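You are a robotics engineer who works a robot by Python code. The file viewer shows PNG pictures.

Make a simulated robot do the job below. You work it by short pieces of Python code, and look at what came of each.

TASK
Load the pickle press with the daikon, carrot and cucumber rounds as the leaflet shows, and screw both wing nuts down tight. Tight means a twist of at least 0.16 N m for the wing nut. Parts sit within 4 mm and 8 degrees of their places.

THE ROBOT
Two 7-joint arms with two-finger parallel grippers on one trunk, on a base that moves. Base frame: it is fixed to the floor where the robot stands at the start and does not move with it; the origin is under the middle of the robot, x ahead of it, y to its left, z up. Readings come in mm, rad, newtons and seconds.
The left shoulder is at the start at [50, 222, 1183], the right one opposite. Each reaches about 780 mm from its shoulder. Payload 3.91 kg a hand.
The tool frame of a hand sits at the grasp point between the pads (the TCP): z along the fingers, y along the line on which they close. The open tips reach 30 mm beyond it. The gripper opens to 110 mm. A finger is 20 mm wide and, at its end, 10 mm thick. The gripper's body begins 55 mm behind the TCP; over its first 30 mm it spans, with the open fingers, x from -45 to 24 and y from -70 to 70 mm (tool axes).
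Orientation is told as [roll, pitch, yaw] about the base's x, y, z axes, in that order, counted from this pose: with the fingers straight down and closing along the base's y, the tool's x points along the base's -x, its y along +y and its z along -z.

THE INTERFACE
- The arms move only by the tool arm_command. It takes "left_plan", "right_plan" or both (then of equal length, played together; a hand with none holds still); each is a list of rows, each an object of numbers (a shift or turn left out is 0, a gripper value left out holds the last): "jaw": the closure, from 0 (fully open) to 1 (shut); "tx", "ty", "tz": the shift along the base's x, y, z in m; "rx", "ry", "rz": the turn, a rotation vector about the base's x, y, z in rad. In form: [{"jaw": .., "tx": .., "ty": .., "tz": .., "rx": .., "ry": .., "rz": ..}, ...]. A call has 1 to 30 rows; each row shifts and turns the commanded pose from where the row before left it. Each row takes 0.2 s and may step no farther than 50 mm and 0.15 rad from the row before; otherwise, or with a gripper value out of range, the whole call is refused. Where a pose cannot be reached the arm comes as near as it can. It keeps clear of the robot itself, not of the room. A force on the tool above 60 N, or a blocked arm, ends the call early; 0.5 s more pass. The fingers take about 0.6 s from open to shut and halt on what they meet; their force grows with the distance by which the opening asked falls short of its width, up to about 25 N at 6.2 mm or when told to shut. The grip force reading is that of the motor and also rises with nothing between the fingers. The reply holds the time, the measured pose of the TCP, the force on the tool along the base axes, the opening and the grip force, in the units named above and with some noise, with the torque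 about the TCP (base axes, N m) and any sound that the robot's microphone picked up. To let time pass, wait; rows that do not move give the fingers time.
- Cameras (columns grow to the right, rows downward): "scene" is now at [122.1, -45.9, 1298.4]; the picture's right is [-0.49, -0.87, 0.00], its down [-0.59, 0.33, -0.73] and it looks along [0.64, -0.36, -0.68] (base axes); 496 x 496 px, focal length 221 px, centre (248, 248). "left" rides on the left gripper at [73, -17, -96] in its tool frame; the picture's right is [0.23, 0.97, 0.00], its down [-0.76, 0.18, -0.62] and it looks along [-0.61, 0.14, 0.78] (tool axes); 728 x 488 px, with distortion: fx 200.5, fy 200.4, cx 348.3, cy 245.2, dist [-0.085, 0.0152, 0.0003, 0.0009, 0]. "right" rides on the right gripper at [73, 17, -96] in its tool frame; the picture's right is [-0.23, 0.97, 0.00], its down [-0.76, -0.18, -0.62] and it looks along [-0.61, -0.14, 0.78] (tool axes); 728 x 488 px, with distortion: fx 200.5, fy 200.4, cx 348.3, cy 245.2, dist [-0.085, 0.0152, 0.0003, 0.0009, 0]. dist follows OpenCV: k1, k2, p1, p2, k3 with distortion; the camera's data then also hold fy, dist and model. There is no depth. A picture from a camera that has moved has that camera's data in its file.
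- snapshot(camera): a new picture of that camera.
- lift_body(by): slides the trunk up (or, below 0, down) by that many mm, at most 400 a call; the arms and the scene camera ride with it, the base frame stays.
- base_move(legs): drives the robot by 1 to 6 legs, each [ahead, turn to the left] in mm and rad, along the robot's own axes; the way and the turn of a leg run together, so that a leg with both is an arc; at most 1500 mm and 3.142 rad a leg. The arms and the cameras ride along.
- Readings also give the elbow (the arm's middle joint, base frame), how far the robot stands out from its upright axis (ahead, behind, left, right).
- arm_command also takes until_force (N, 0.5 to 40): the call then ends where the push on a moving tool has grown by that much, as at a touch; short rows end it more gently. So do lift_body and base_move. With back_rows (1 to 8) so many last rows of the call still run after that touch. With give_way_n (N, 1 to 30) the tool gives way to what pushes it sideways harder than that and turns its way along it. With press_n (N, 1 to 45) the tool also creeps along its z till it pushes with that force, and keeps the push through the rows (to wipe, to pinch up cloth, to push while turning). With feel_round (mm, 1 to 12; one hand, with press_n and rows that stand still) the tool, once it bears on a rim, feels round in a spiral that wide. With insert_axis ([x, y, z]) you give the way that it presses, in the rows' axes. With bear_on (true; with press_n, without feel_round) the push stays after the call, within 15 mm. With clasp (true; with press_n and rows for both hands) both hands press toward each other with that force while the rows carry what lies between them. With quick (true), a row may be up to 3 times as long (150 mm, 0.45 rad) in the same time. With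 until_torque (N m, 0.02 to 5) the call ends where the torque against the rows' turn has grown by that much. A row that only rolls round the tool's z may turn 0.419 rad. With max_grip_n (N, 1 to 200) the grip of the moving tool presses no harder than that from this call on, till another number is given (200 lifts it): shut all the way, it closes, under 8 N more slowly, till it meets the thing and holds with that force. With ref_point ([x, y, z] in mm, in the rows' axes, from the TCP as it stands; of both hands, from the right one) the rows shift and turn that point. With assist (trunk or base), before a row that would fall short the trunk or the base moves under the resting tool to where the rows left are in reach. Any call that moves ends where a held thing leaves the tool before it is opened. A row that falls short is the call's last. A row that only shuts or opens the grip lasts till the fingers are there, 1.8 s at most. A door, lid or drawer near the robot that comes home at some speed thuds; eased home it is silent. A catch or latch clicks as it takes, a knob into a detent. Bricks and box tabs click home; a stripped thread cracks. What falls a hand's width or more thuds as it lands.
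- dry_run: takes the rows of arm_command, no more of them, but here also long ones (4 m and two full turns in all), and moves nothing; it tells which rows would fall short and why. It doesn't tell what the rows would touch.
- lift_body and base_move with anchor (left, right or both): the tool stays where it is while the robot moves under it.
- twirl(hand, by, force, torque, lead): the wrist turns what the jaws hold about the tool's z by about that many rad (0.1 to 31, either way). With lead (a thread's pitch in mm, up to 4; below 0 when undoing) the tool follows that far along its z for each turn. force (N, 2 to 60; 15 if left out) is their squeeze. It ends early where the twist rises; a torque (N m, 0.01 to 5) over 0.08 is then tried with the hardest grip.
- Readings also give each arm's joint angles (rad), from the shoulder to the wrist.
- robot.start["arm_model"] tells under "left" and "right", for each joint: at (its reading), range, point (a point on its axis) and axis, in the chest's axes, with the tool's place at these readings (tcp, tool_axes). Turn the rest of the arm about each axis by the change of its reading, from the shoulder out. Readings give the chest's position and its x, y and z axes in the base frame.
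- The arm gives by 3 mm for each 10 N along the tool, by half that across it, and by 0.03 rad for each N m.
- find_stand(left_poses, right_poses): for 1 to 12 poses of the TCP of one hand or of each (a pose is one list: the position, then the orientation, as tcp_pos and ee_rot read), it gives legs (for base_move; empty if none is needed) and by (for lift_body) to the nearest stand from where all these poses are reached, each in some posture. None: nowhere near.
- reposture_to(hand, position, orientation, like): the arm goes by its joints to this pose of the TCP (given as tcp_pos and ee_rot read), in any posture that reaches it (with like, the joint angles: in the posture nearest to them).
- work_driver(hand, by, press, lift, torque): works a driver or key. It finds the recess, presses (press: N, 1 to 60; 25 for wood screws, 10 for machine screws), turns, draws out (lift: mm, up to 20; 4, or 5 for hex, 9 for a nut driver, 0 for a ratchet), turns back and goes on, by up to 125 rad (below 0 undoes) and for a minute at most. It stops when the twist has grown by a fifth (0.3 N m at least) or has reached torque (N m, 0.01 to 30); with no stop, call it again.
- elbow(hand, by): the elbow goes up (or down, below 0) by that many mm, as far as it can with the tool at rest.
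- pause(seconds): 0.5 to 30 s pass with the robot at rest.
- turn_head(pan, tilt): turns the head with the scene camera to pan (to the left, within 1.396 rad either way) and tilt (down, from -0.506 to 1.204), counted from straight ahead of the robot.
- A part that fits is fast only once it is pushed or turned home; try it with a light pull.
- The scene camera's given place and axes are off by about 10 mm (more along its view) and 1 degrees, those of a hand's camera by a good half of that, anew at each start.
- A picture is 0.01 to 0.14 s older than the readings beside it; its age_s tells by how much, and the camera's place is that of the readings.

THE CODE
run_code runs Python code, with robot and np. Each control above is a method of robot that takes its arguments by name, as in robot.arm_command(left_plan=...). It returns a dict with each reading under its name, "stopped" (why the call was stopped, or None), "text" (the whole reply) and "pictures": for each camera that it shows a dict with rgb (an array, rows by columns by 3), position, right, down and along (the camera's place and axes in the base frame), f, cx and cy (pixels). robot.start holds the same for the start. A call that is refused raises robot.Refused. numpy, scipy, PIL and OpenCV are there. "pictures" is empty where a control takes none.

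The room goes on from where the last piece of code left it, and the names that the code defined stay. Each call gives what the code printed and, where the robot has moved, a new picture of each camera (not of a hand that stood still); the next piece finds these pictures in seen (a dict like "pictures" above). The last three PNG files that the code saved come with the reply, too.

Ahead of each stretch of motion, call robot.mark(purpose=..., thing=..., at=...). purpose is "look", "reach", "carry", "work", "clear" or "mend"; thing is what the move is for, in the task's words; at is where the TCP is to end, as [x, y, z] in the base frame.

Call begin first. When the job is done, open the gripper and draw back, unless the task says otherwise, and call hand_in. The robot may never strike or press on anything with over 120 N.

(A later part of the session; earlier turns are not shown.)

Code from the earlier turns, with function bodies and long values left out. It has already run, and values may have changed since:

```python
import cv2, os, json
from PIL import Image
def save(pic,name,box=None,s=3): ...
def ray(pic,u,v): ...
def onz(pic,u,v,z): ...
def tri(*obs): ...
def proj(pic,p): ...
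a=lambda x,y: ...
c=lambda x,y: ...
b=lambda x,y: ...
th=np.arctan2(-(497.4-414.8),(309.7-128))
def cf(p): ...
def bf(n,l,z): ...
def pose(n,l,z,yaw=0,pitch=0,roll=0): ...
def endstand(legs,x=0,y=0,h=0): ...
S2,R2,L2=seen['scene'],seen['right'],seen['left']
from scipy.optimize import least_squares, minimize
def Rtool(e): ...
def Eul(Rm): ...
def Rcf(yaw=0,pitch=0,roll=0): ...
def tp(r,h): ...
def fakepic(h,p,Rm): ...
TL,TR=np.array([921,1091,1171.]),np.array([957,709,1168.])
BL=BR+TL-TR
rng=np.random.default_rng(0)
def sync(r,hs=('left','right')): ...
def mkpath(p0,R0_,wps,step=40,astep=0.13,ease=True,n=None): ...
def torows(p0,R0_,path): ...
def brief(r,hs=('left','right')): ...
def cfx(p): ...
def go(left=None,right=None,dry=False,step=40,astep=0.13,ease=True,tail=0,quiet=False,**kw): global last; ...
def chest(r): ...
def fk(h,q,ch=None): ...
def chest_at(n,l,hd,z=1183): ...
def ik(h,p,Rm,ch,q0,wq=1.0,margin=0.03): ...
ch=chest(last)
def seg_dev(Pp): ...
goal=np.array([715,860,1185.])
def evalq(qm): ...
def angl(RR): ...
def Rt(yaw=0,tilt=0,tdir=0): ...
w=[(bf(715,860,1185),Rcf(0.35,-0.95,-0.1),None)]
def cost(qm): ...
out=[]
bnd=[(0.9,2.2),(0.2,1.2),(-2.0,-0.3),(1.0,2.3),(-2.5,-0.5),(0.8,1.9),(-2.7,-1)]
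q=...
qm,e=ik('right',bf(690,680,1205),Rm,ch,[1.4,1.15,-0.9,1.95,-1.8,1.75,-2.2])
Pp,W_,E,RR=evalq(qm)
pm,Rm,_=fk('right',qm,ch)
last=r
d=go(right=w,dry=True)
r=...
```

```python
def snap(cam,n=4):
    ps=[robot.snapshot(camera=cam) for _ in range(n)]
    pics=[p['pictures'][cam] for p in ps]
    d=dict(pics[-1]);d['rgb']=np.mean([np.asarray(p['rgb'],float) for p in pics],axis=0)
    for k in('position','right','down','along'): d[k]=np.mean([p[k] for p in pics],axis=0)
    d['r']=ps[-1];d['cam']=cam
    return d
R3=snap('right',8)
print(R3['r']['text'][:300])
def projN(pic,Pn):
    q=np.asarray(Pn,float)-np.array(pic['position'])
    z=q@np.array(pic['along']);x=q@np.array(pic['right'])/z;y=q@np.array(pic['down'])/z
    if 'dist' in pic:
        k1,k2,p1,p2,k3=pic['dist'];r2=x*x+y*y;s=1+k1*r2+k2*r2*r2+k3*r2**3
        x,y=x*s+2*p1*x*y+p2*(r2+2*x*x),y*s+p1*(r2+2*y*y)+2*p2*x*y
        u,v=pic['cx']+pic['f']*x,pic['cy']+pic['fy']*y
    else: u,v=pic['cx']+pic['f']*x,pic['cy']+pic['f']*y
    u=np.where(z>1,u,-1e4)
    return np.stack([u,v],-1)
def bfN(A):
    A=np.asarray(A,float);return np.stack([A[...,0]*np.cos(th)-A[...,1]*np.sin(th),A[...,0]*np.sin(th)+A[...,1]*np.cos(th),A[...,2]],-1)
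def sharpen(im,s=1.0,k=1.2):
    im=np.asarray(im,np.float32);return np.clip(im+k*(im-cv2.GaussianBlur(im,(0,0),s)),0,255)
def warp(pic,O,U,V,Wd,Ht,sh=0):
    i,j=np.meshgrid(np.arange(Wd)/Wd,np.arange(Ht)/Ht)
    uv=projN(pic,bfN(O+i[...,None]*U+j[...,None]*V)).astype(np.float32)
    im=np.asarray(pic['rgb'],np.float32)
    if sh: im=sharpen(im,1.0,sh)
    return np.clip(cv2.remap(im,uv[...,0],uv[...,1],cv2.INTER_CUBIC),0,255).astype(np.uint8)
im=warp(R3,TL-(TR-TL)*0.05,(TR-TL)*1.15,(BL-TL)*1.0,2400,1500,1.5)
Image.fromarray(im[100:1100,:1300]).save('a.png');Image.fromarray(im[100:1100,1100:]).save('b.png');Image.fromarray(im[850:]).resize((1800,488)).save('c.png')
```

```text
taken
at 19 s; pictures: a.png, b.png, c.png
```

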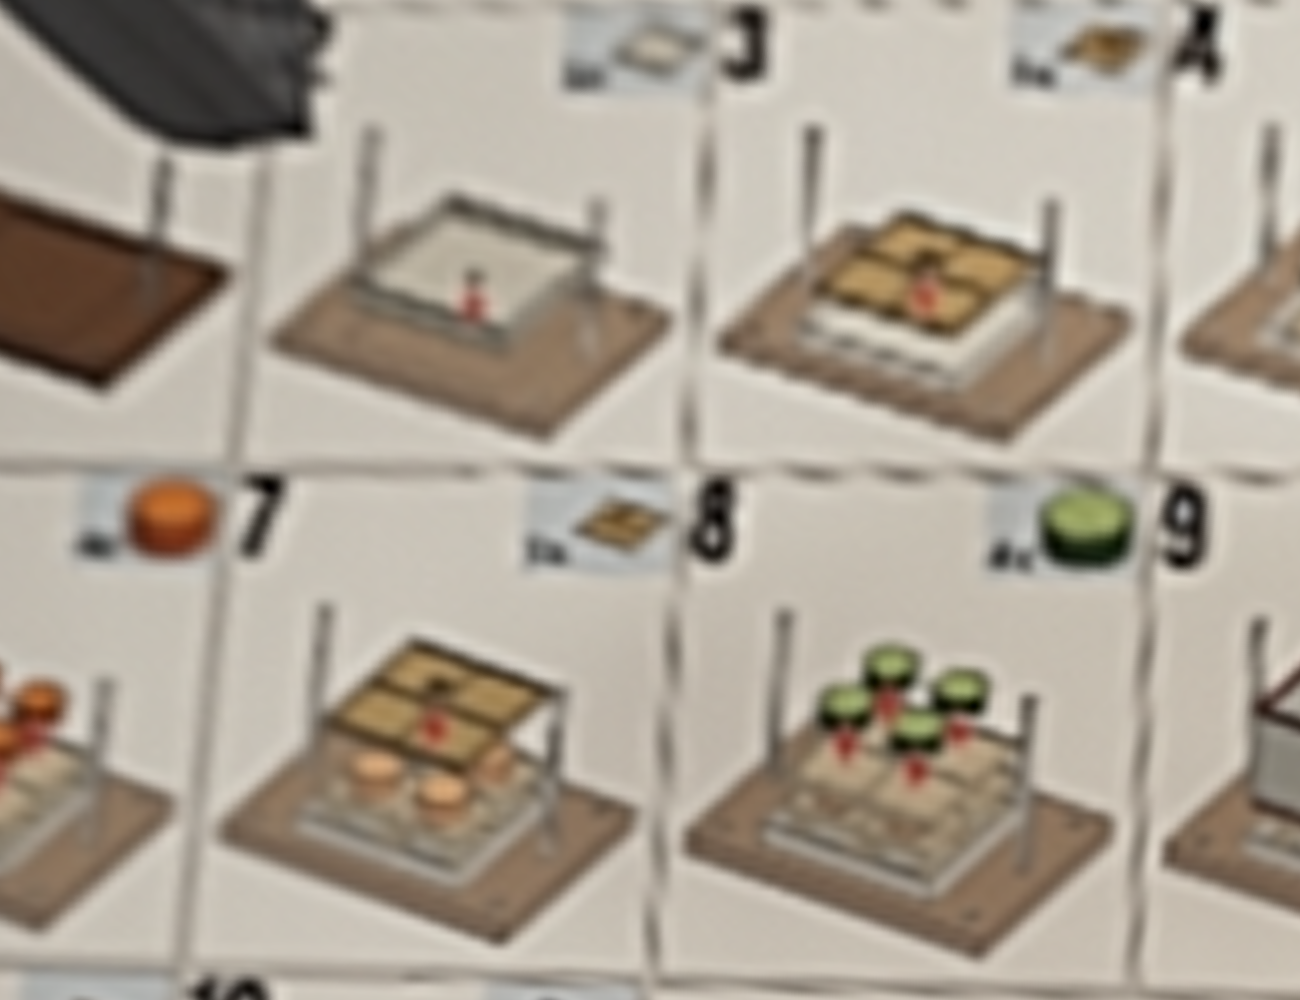

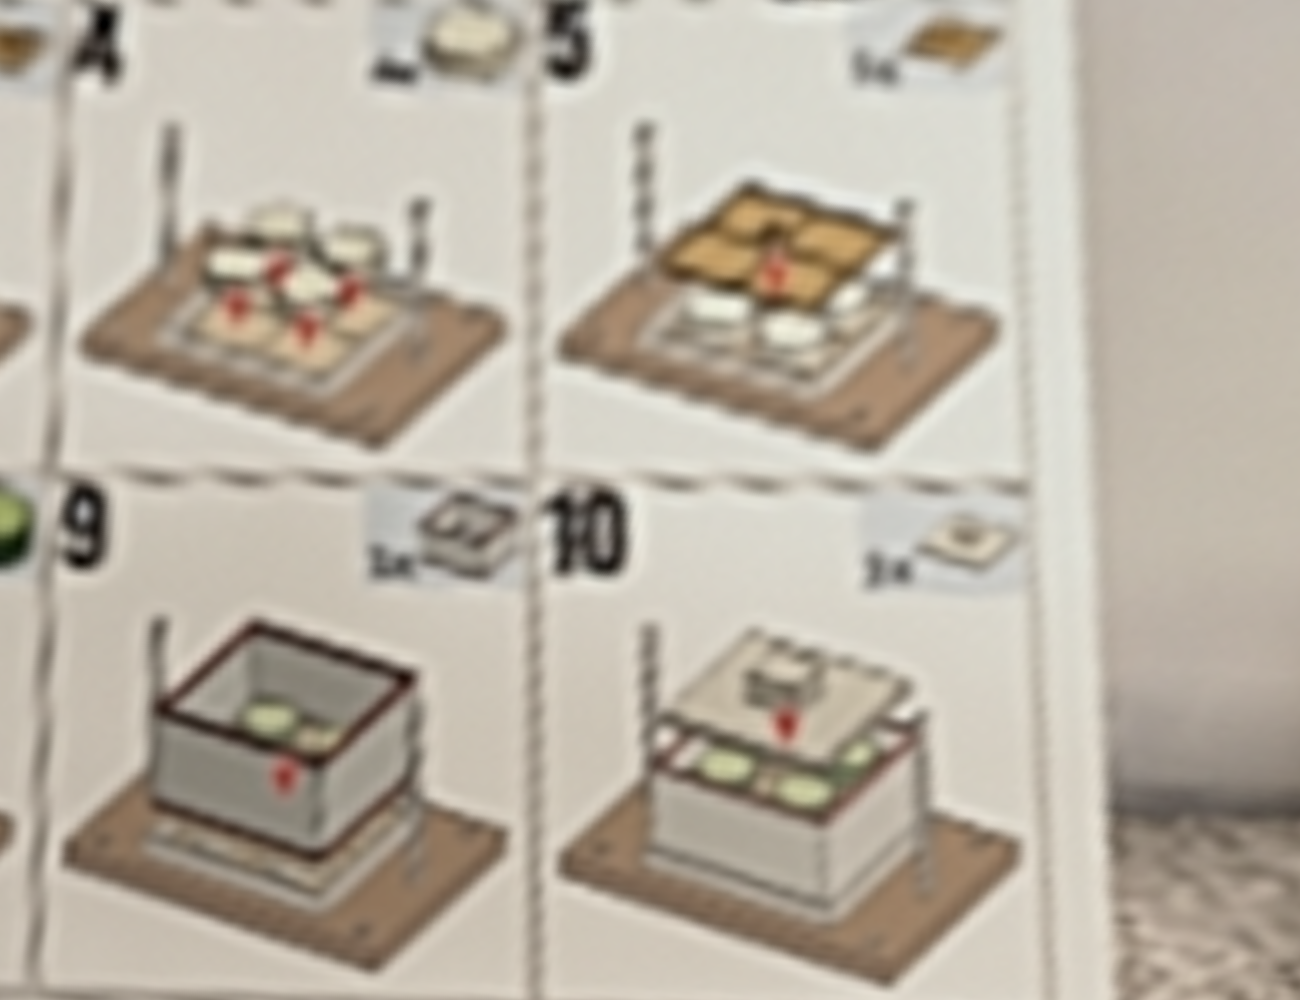

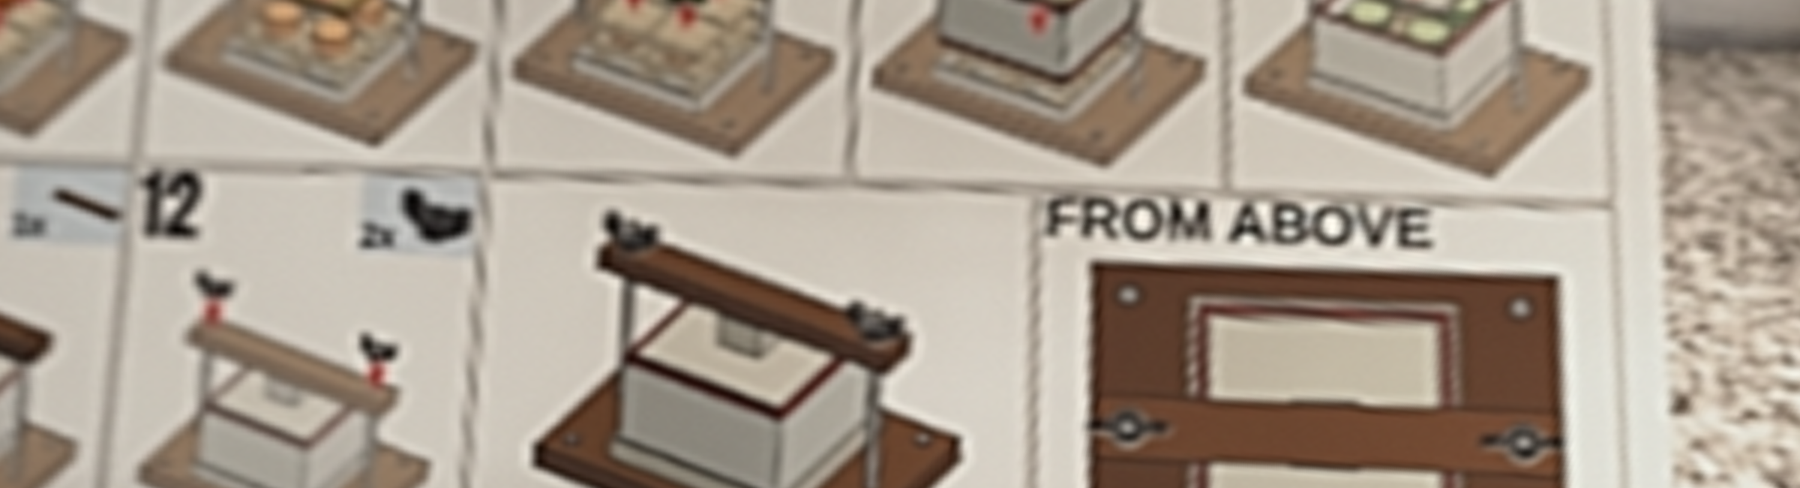

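```python
im=warp(R3,TL-(TR-TL)*0.2,(TR-TL)*1.3,(BL-TL)*1.15,1500,950,1.5)
Image.fromarray(im).save('a.png')
Image.fromarray(sharpen(R3['rgb'],1,1.5).astype(np.uint8)).crop((160,0,550,250)).rotate(180).resize((1560,1000),Image.BICUBIC).save('b.png')
```

```text
at 19 s; pictures: a.png, b.png
```

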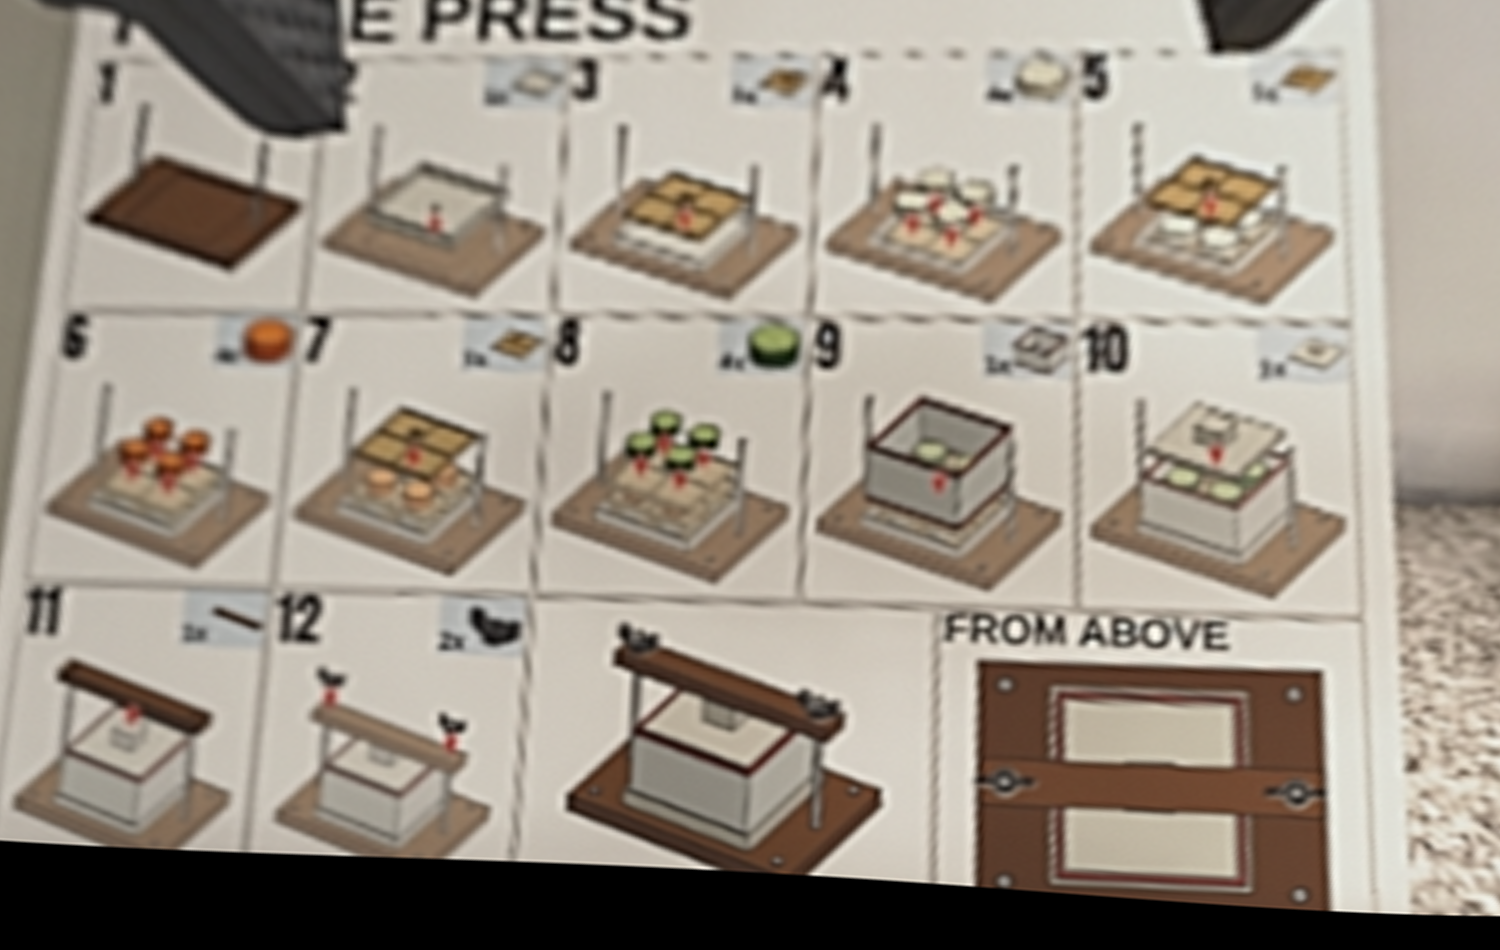

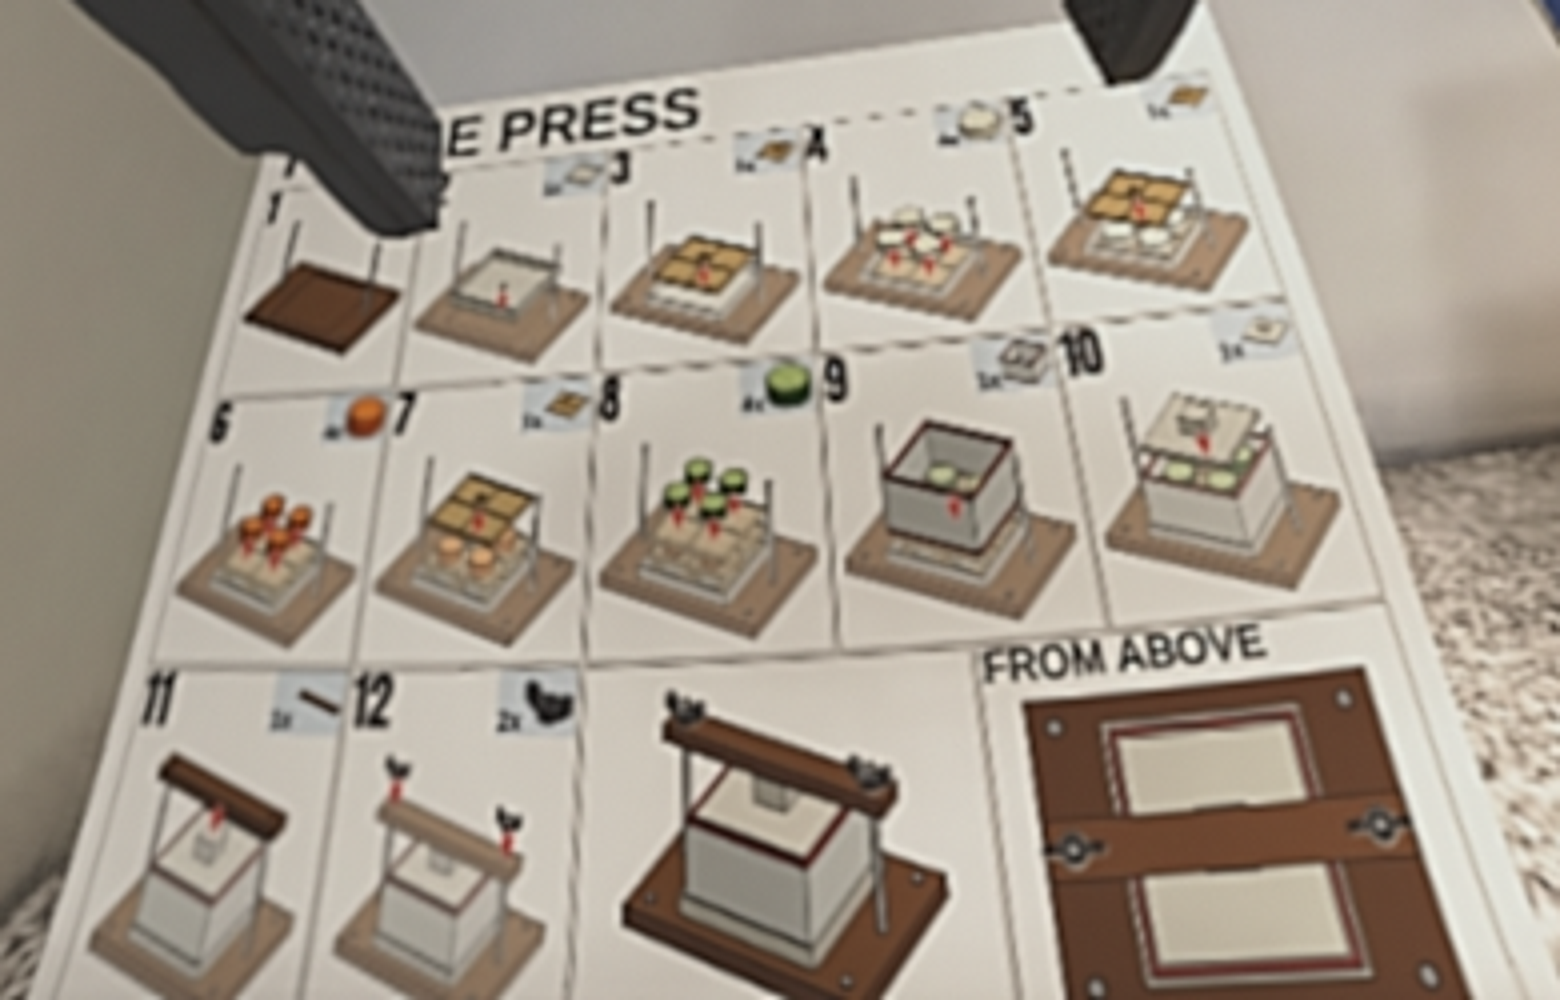

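```python
def Rc(camdir,tilt=0,tdir=0): return Rt(camdir-np.pi,tilt,tdir)
def fromchest(x,y,z,r=None):
    c,A=chest(r or last);p=c+A@[x,y,0];p[2]=z;return p
hd=last['robot x, y, heading'][2]-th
wl=[(fromchest(420,180,1130),Rc(hd+np.pi),None)]
wr=[(fromchest(400,-190,1170),Rc(hd+1.45),None)]
print(cf(wl[0][0]),cf(wr[0][0]))
d=go(left=wl,right=wr,dry=True)
if 'short' not in d['text']:
    robot.mark(purpose="reach",thing="tray",at=wr[0][0].tolist())
    r=go(left=wl,right=wr);print(r['stands out'])
```

```text
[ 103.  809. 1130.] [ 455.  694. 1170.]
10 rows: every row is in reach
left cf [ 102.4  809.7 1130.6] rpy [-0.003, -0.001, 1.31] F [-0.3, 0.6, 1.0] T [0.0, 0.02, -0.02] w 109.9 gf 0.1 q [1.862, 0.77, -1.478, 1.798, 1.847, -1.805, 1.072] elb [-164.  726. 1249.]
right cf [ 455.8  692.1 1170.6] rpy [0.0, 0.001, -0.387] F [-0.9, -0.1, -0.1] T [-0.02, 0.0, 0.0] w 109.8 gf 0.1 q [2.18, 0.801, -1.744, 1.813, -1.098, 1.731, -0.429] elb [ 637.  477. 1304.]
t 21.2 chestz 1182.9 stopped None ["left joints allow a turn about the tool's z of: [4.014, -1.92]", "right joints allow a turn about the tool's z of: [3.665, -2.618]", 'stops so far: 1']
[469.0, 293.0, 478.0, 488.0]
at 21 s; pictures: scene, right, left
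```

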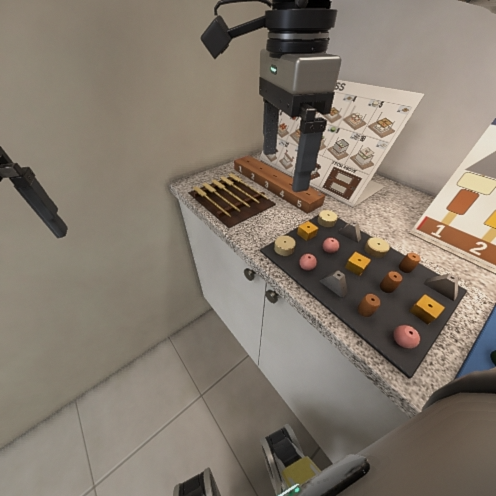

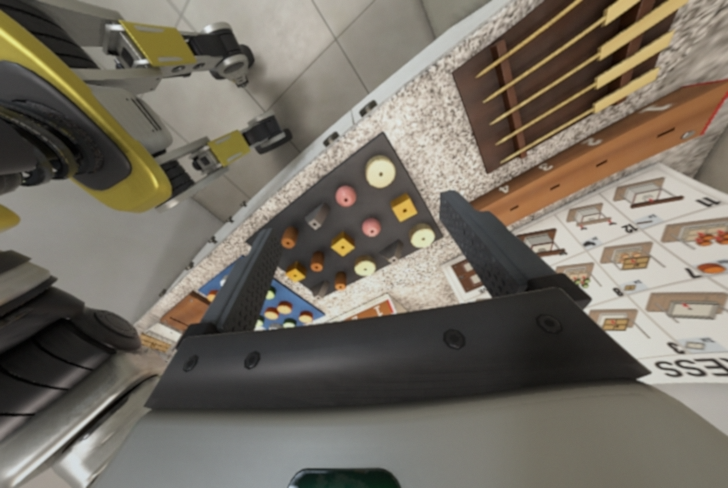

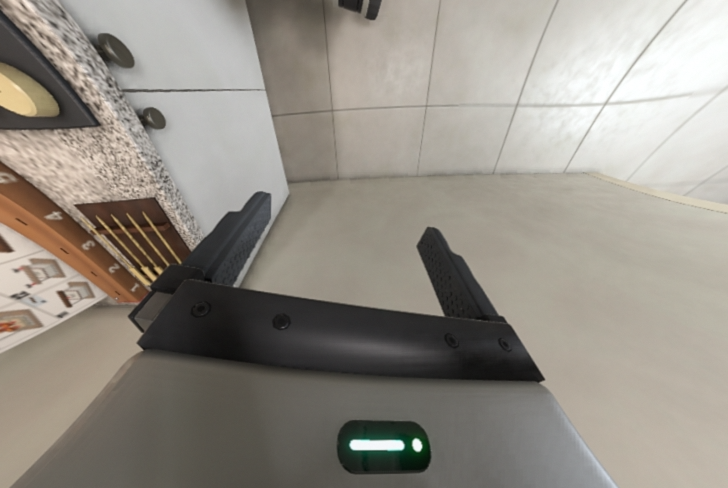

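```python
S4,R4,L4=snap('scene'),snap('right'),snap('left')
x,y,h=last['robot x, y, heading']
legs=[[-440,0],[110,-0.96]]
print(endstand(legs,x,y,h))
robot.mark(purpose="reach",thing="tray",at=bf(565,-40,1170).tolist())
r=robot.base_move(legs=legs);last=r;sync(r);brief(r);print(r['robot x, y, heading'],cf([*r['robot x, y, heading'][:2],0]),r['stands out'])
```

```text
(array([121.,  12.]), np.float64(0.35))
left cf [ 463.7  312.3 1131.9] rpy [0.0, 0.002, 0.319] F [-0.1, -0.3, -0.1] T [0.01, 0.0, 0.0] w 109.9 gf 0.2 q [1.861, 0.77, -1.477, 1.799, 1.847, -1.808, 1.075] elb [ 248.  492. 1248.]
right cf [ 561.6  -46.2 1171.8] rpy [0.0, 0.002, -1.38] F [-0.2, -0.4, 0.1] T [0.03, 0.0, -0.01] w 109.8 gf 0.0 q [2.176, 0.803, -1.742, 1.812, -1.098, 1.731, -0.435] elb [ 477. -319. 1306.]
t 26.4 chestz 1181.7 stopped None ['stops so far: 1']
[117.4, -40.1, -0.106] [123.  12.   0.] [469.0, 293.0, 478.0, 488.0]
at 26 s; pictures: scene, right, left
```

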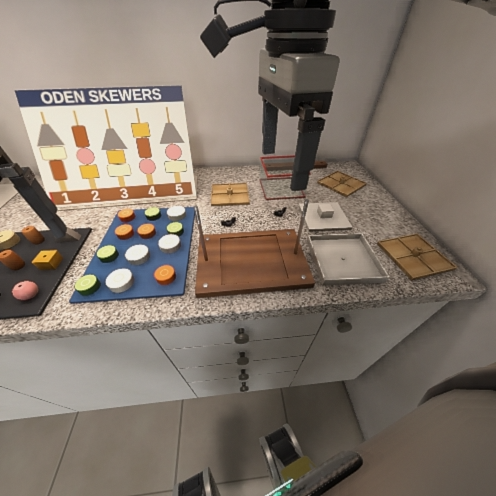

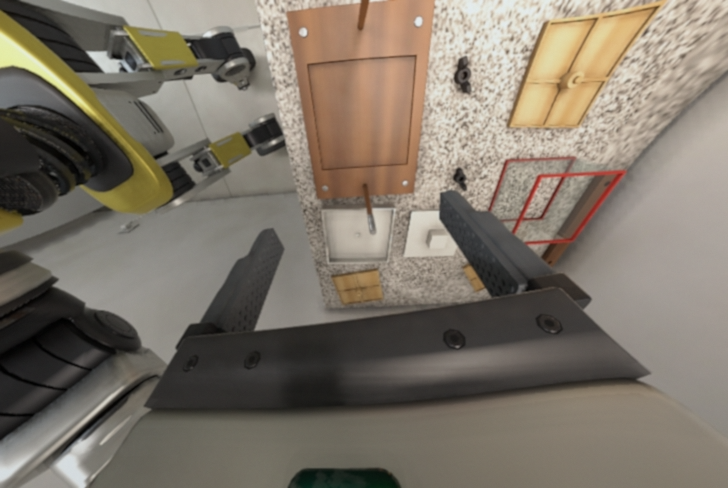

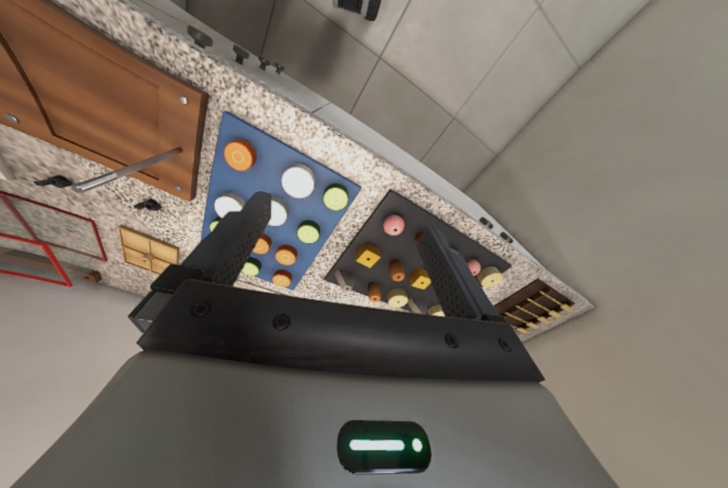

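```python
S5,R5,L5=snap('scene',6),snap('right',6),snap('left',6)
def zoom(pic,name,box,s,sh=0.8,gam=1.0,pts=None,lines=None):
    im=sharpen(pic['rgb'],1,sh);im=255*(im/255)**gam
    x0,y0,x1,y1=box
    M=np.array([[s,0,-x0*s],[0,s,-y0*s]],float)   # out=(u-x0)*s
    o=np.clip(cv2.warpAffine(im,M,(int((x1-x0)*s),int((y1-y0)*s)),flags=cv2.INTER_CUBIC),0,255).astype(np.uint8).copy()
    for p in (pts or []):
        cv2.drawMarker(o,(int(round((p[0]-x0)*s)),int(round((p[1]-y0)*s))),(0,255,255),cv2.MARKER_CROSS,9,1)
    for L in (lines or []):
        cv2.polylines(o,[np.round((np.array(L)-[x0,y0])*s*16).astype(np.int32)],False,(0,255,255),1,cv2.LINE_AA,4)
    Image.fromarray(o).save(name)
    return lambda x,y:(x0+x/s,y0+y/s)
zS=zoom(S5,'a.png',(60,140,470,320),4)
zR=zoom(R5,'b.png',(270,0,680,320),4)
zL=zoom(L5,'c.png',(0,60,420,310),4)
```

```text
at 26 s; pictures: a.png, b.png, c.png
```

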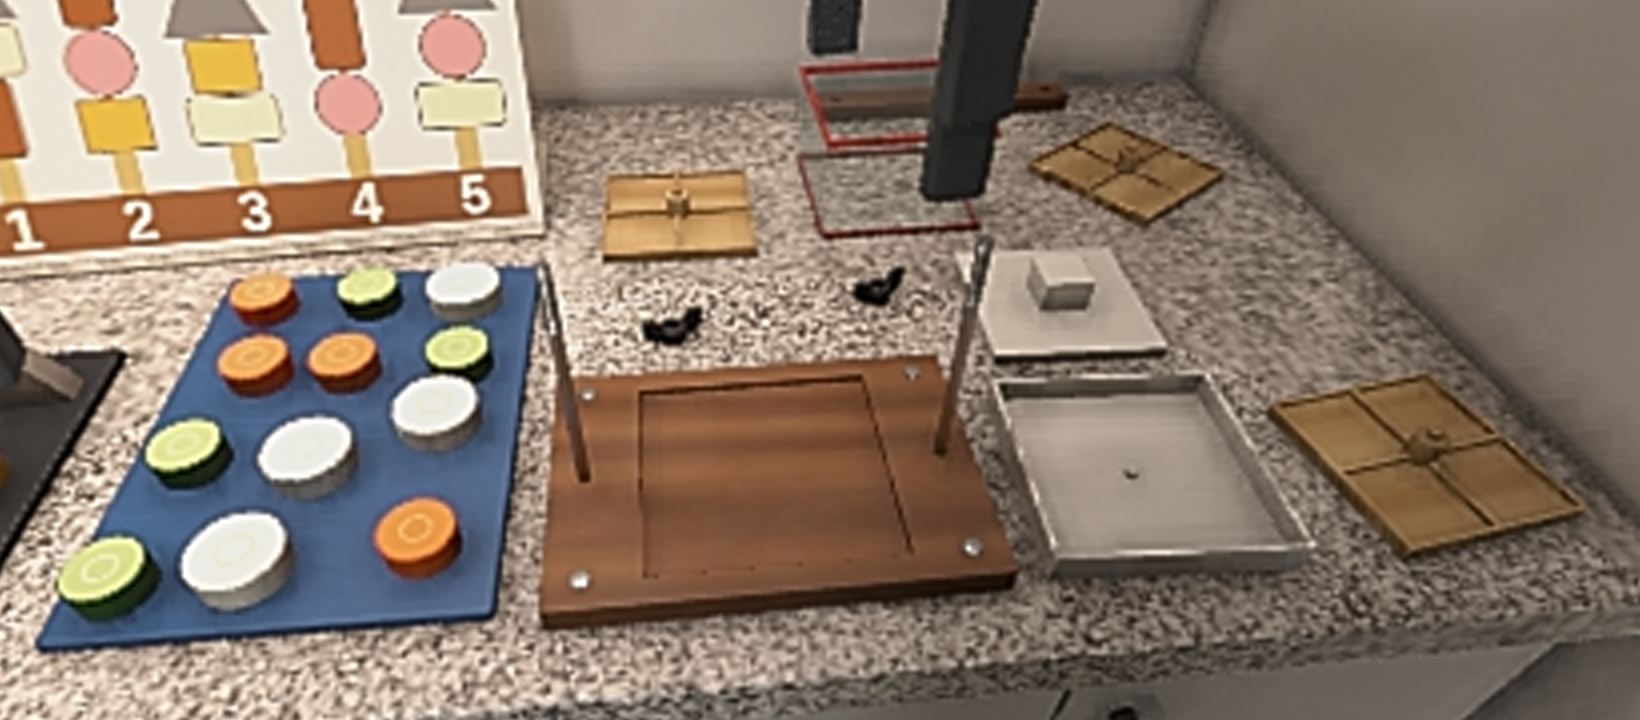

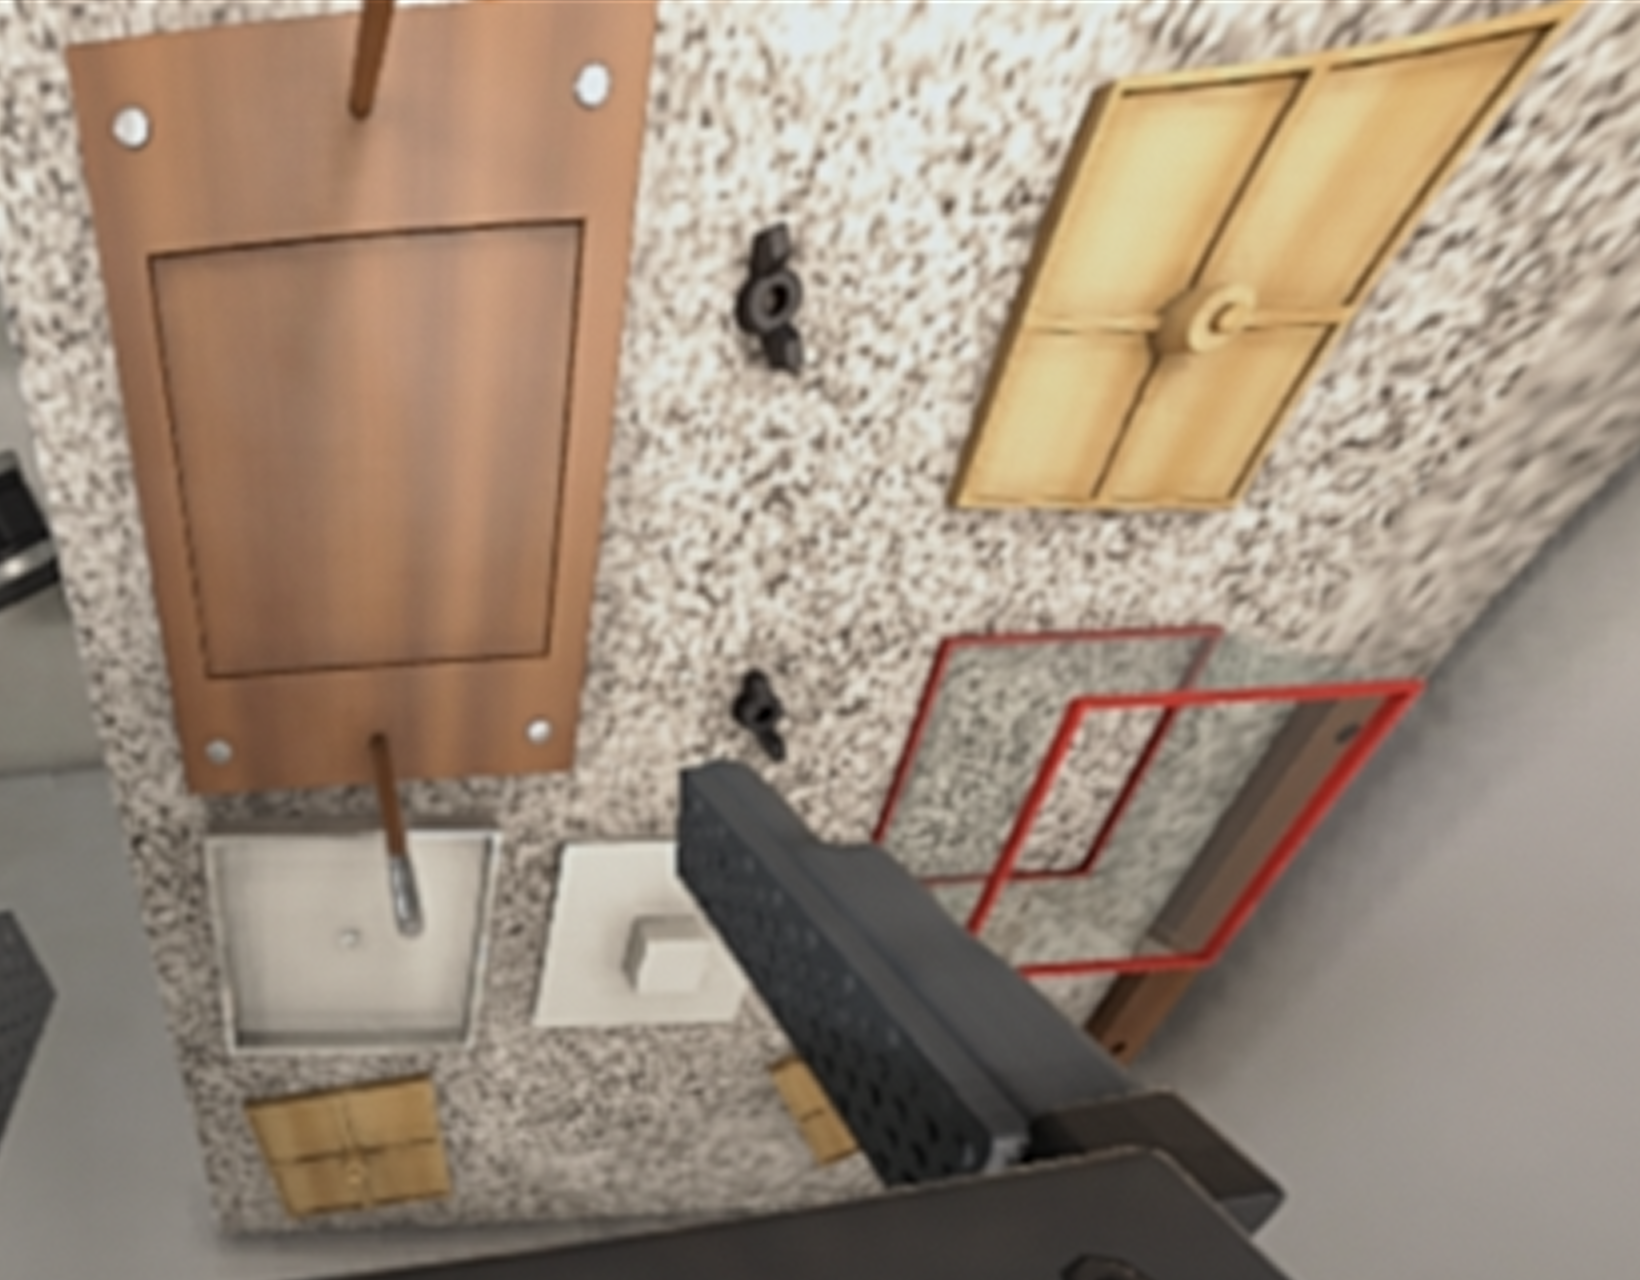

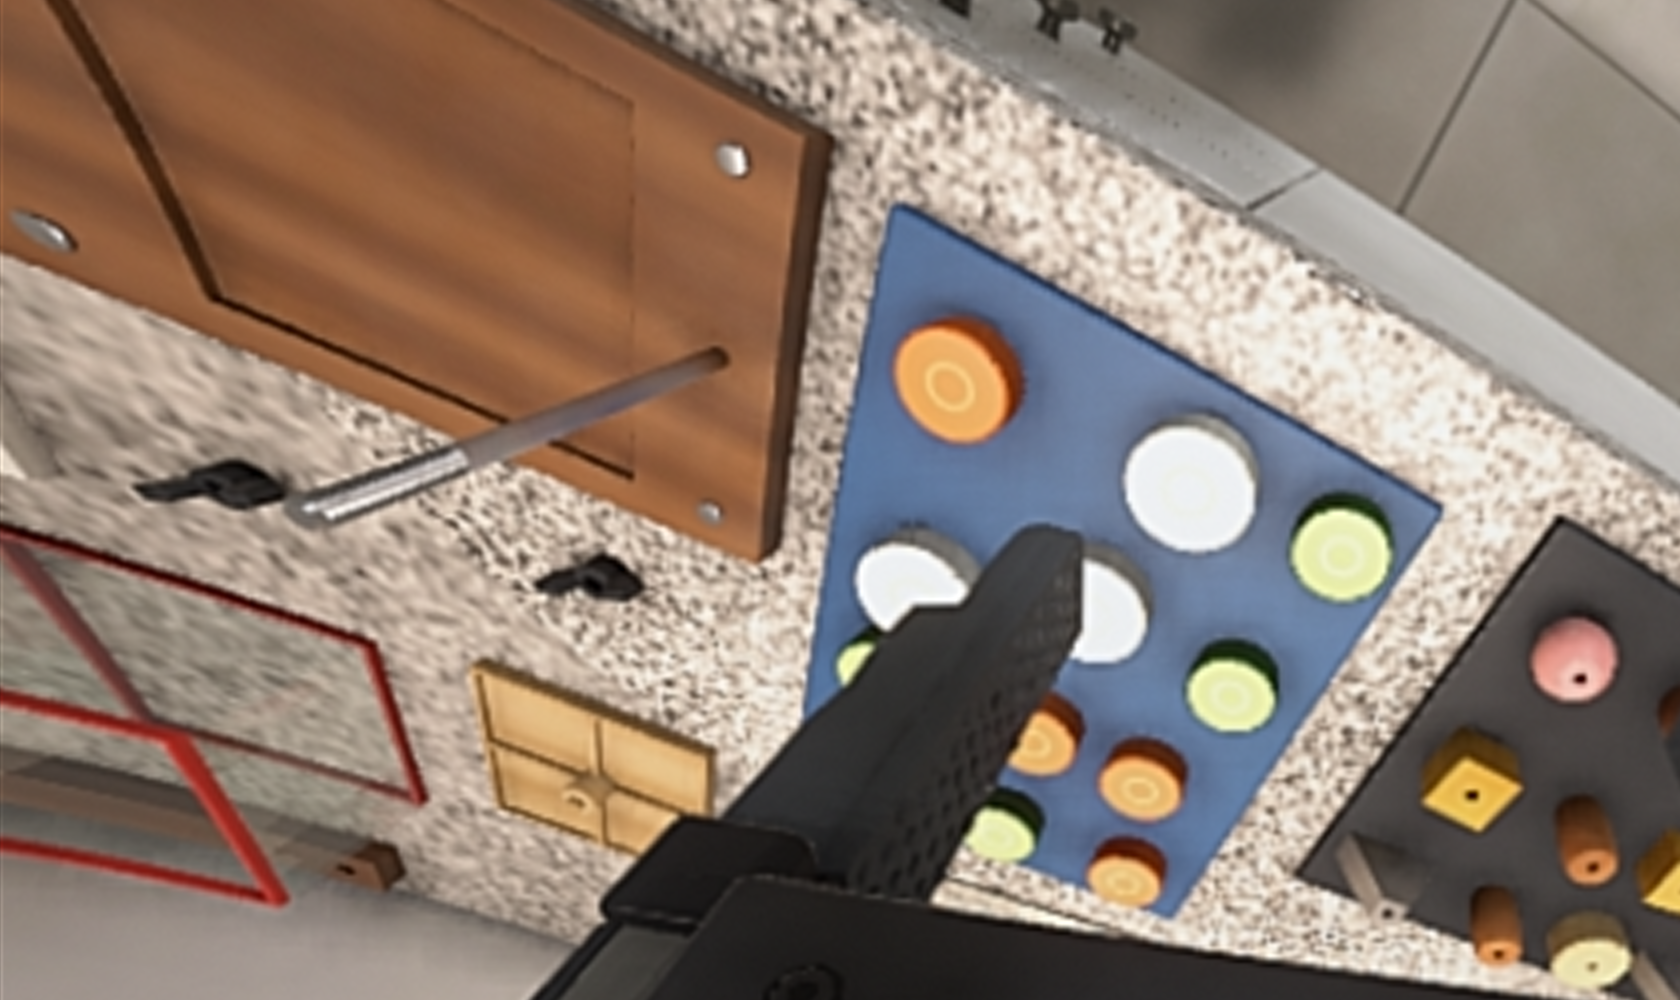

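```python
zR2=zoom(R2,'a.png',(80,0,460,300),4)
zS2=zoom(S4,'b.png',(160,140,496,400),4)
zR4=zoom(R4,'c.png',(190,110,470,340),5)
```

```text
at 26 s; pictures: a.png, b.png, c.png
```

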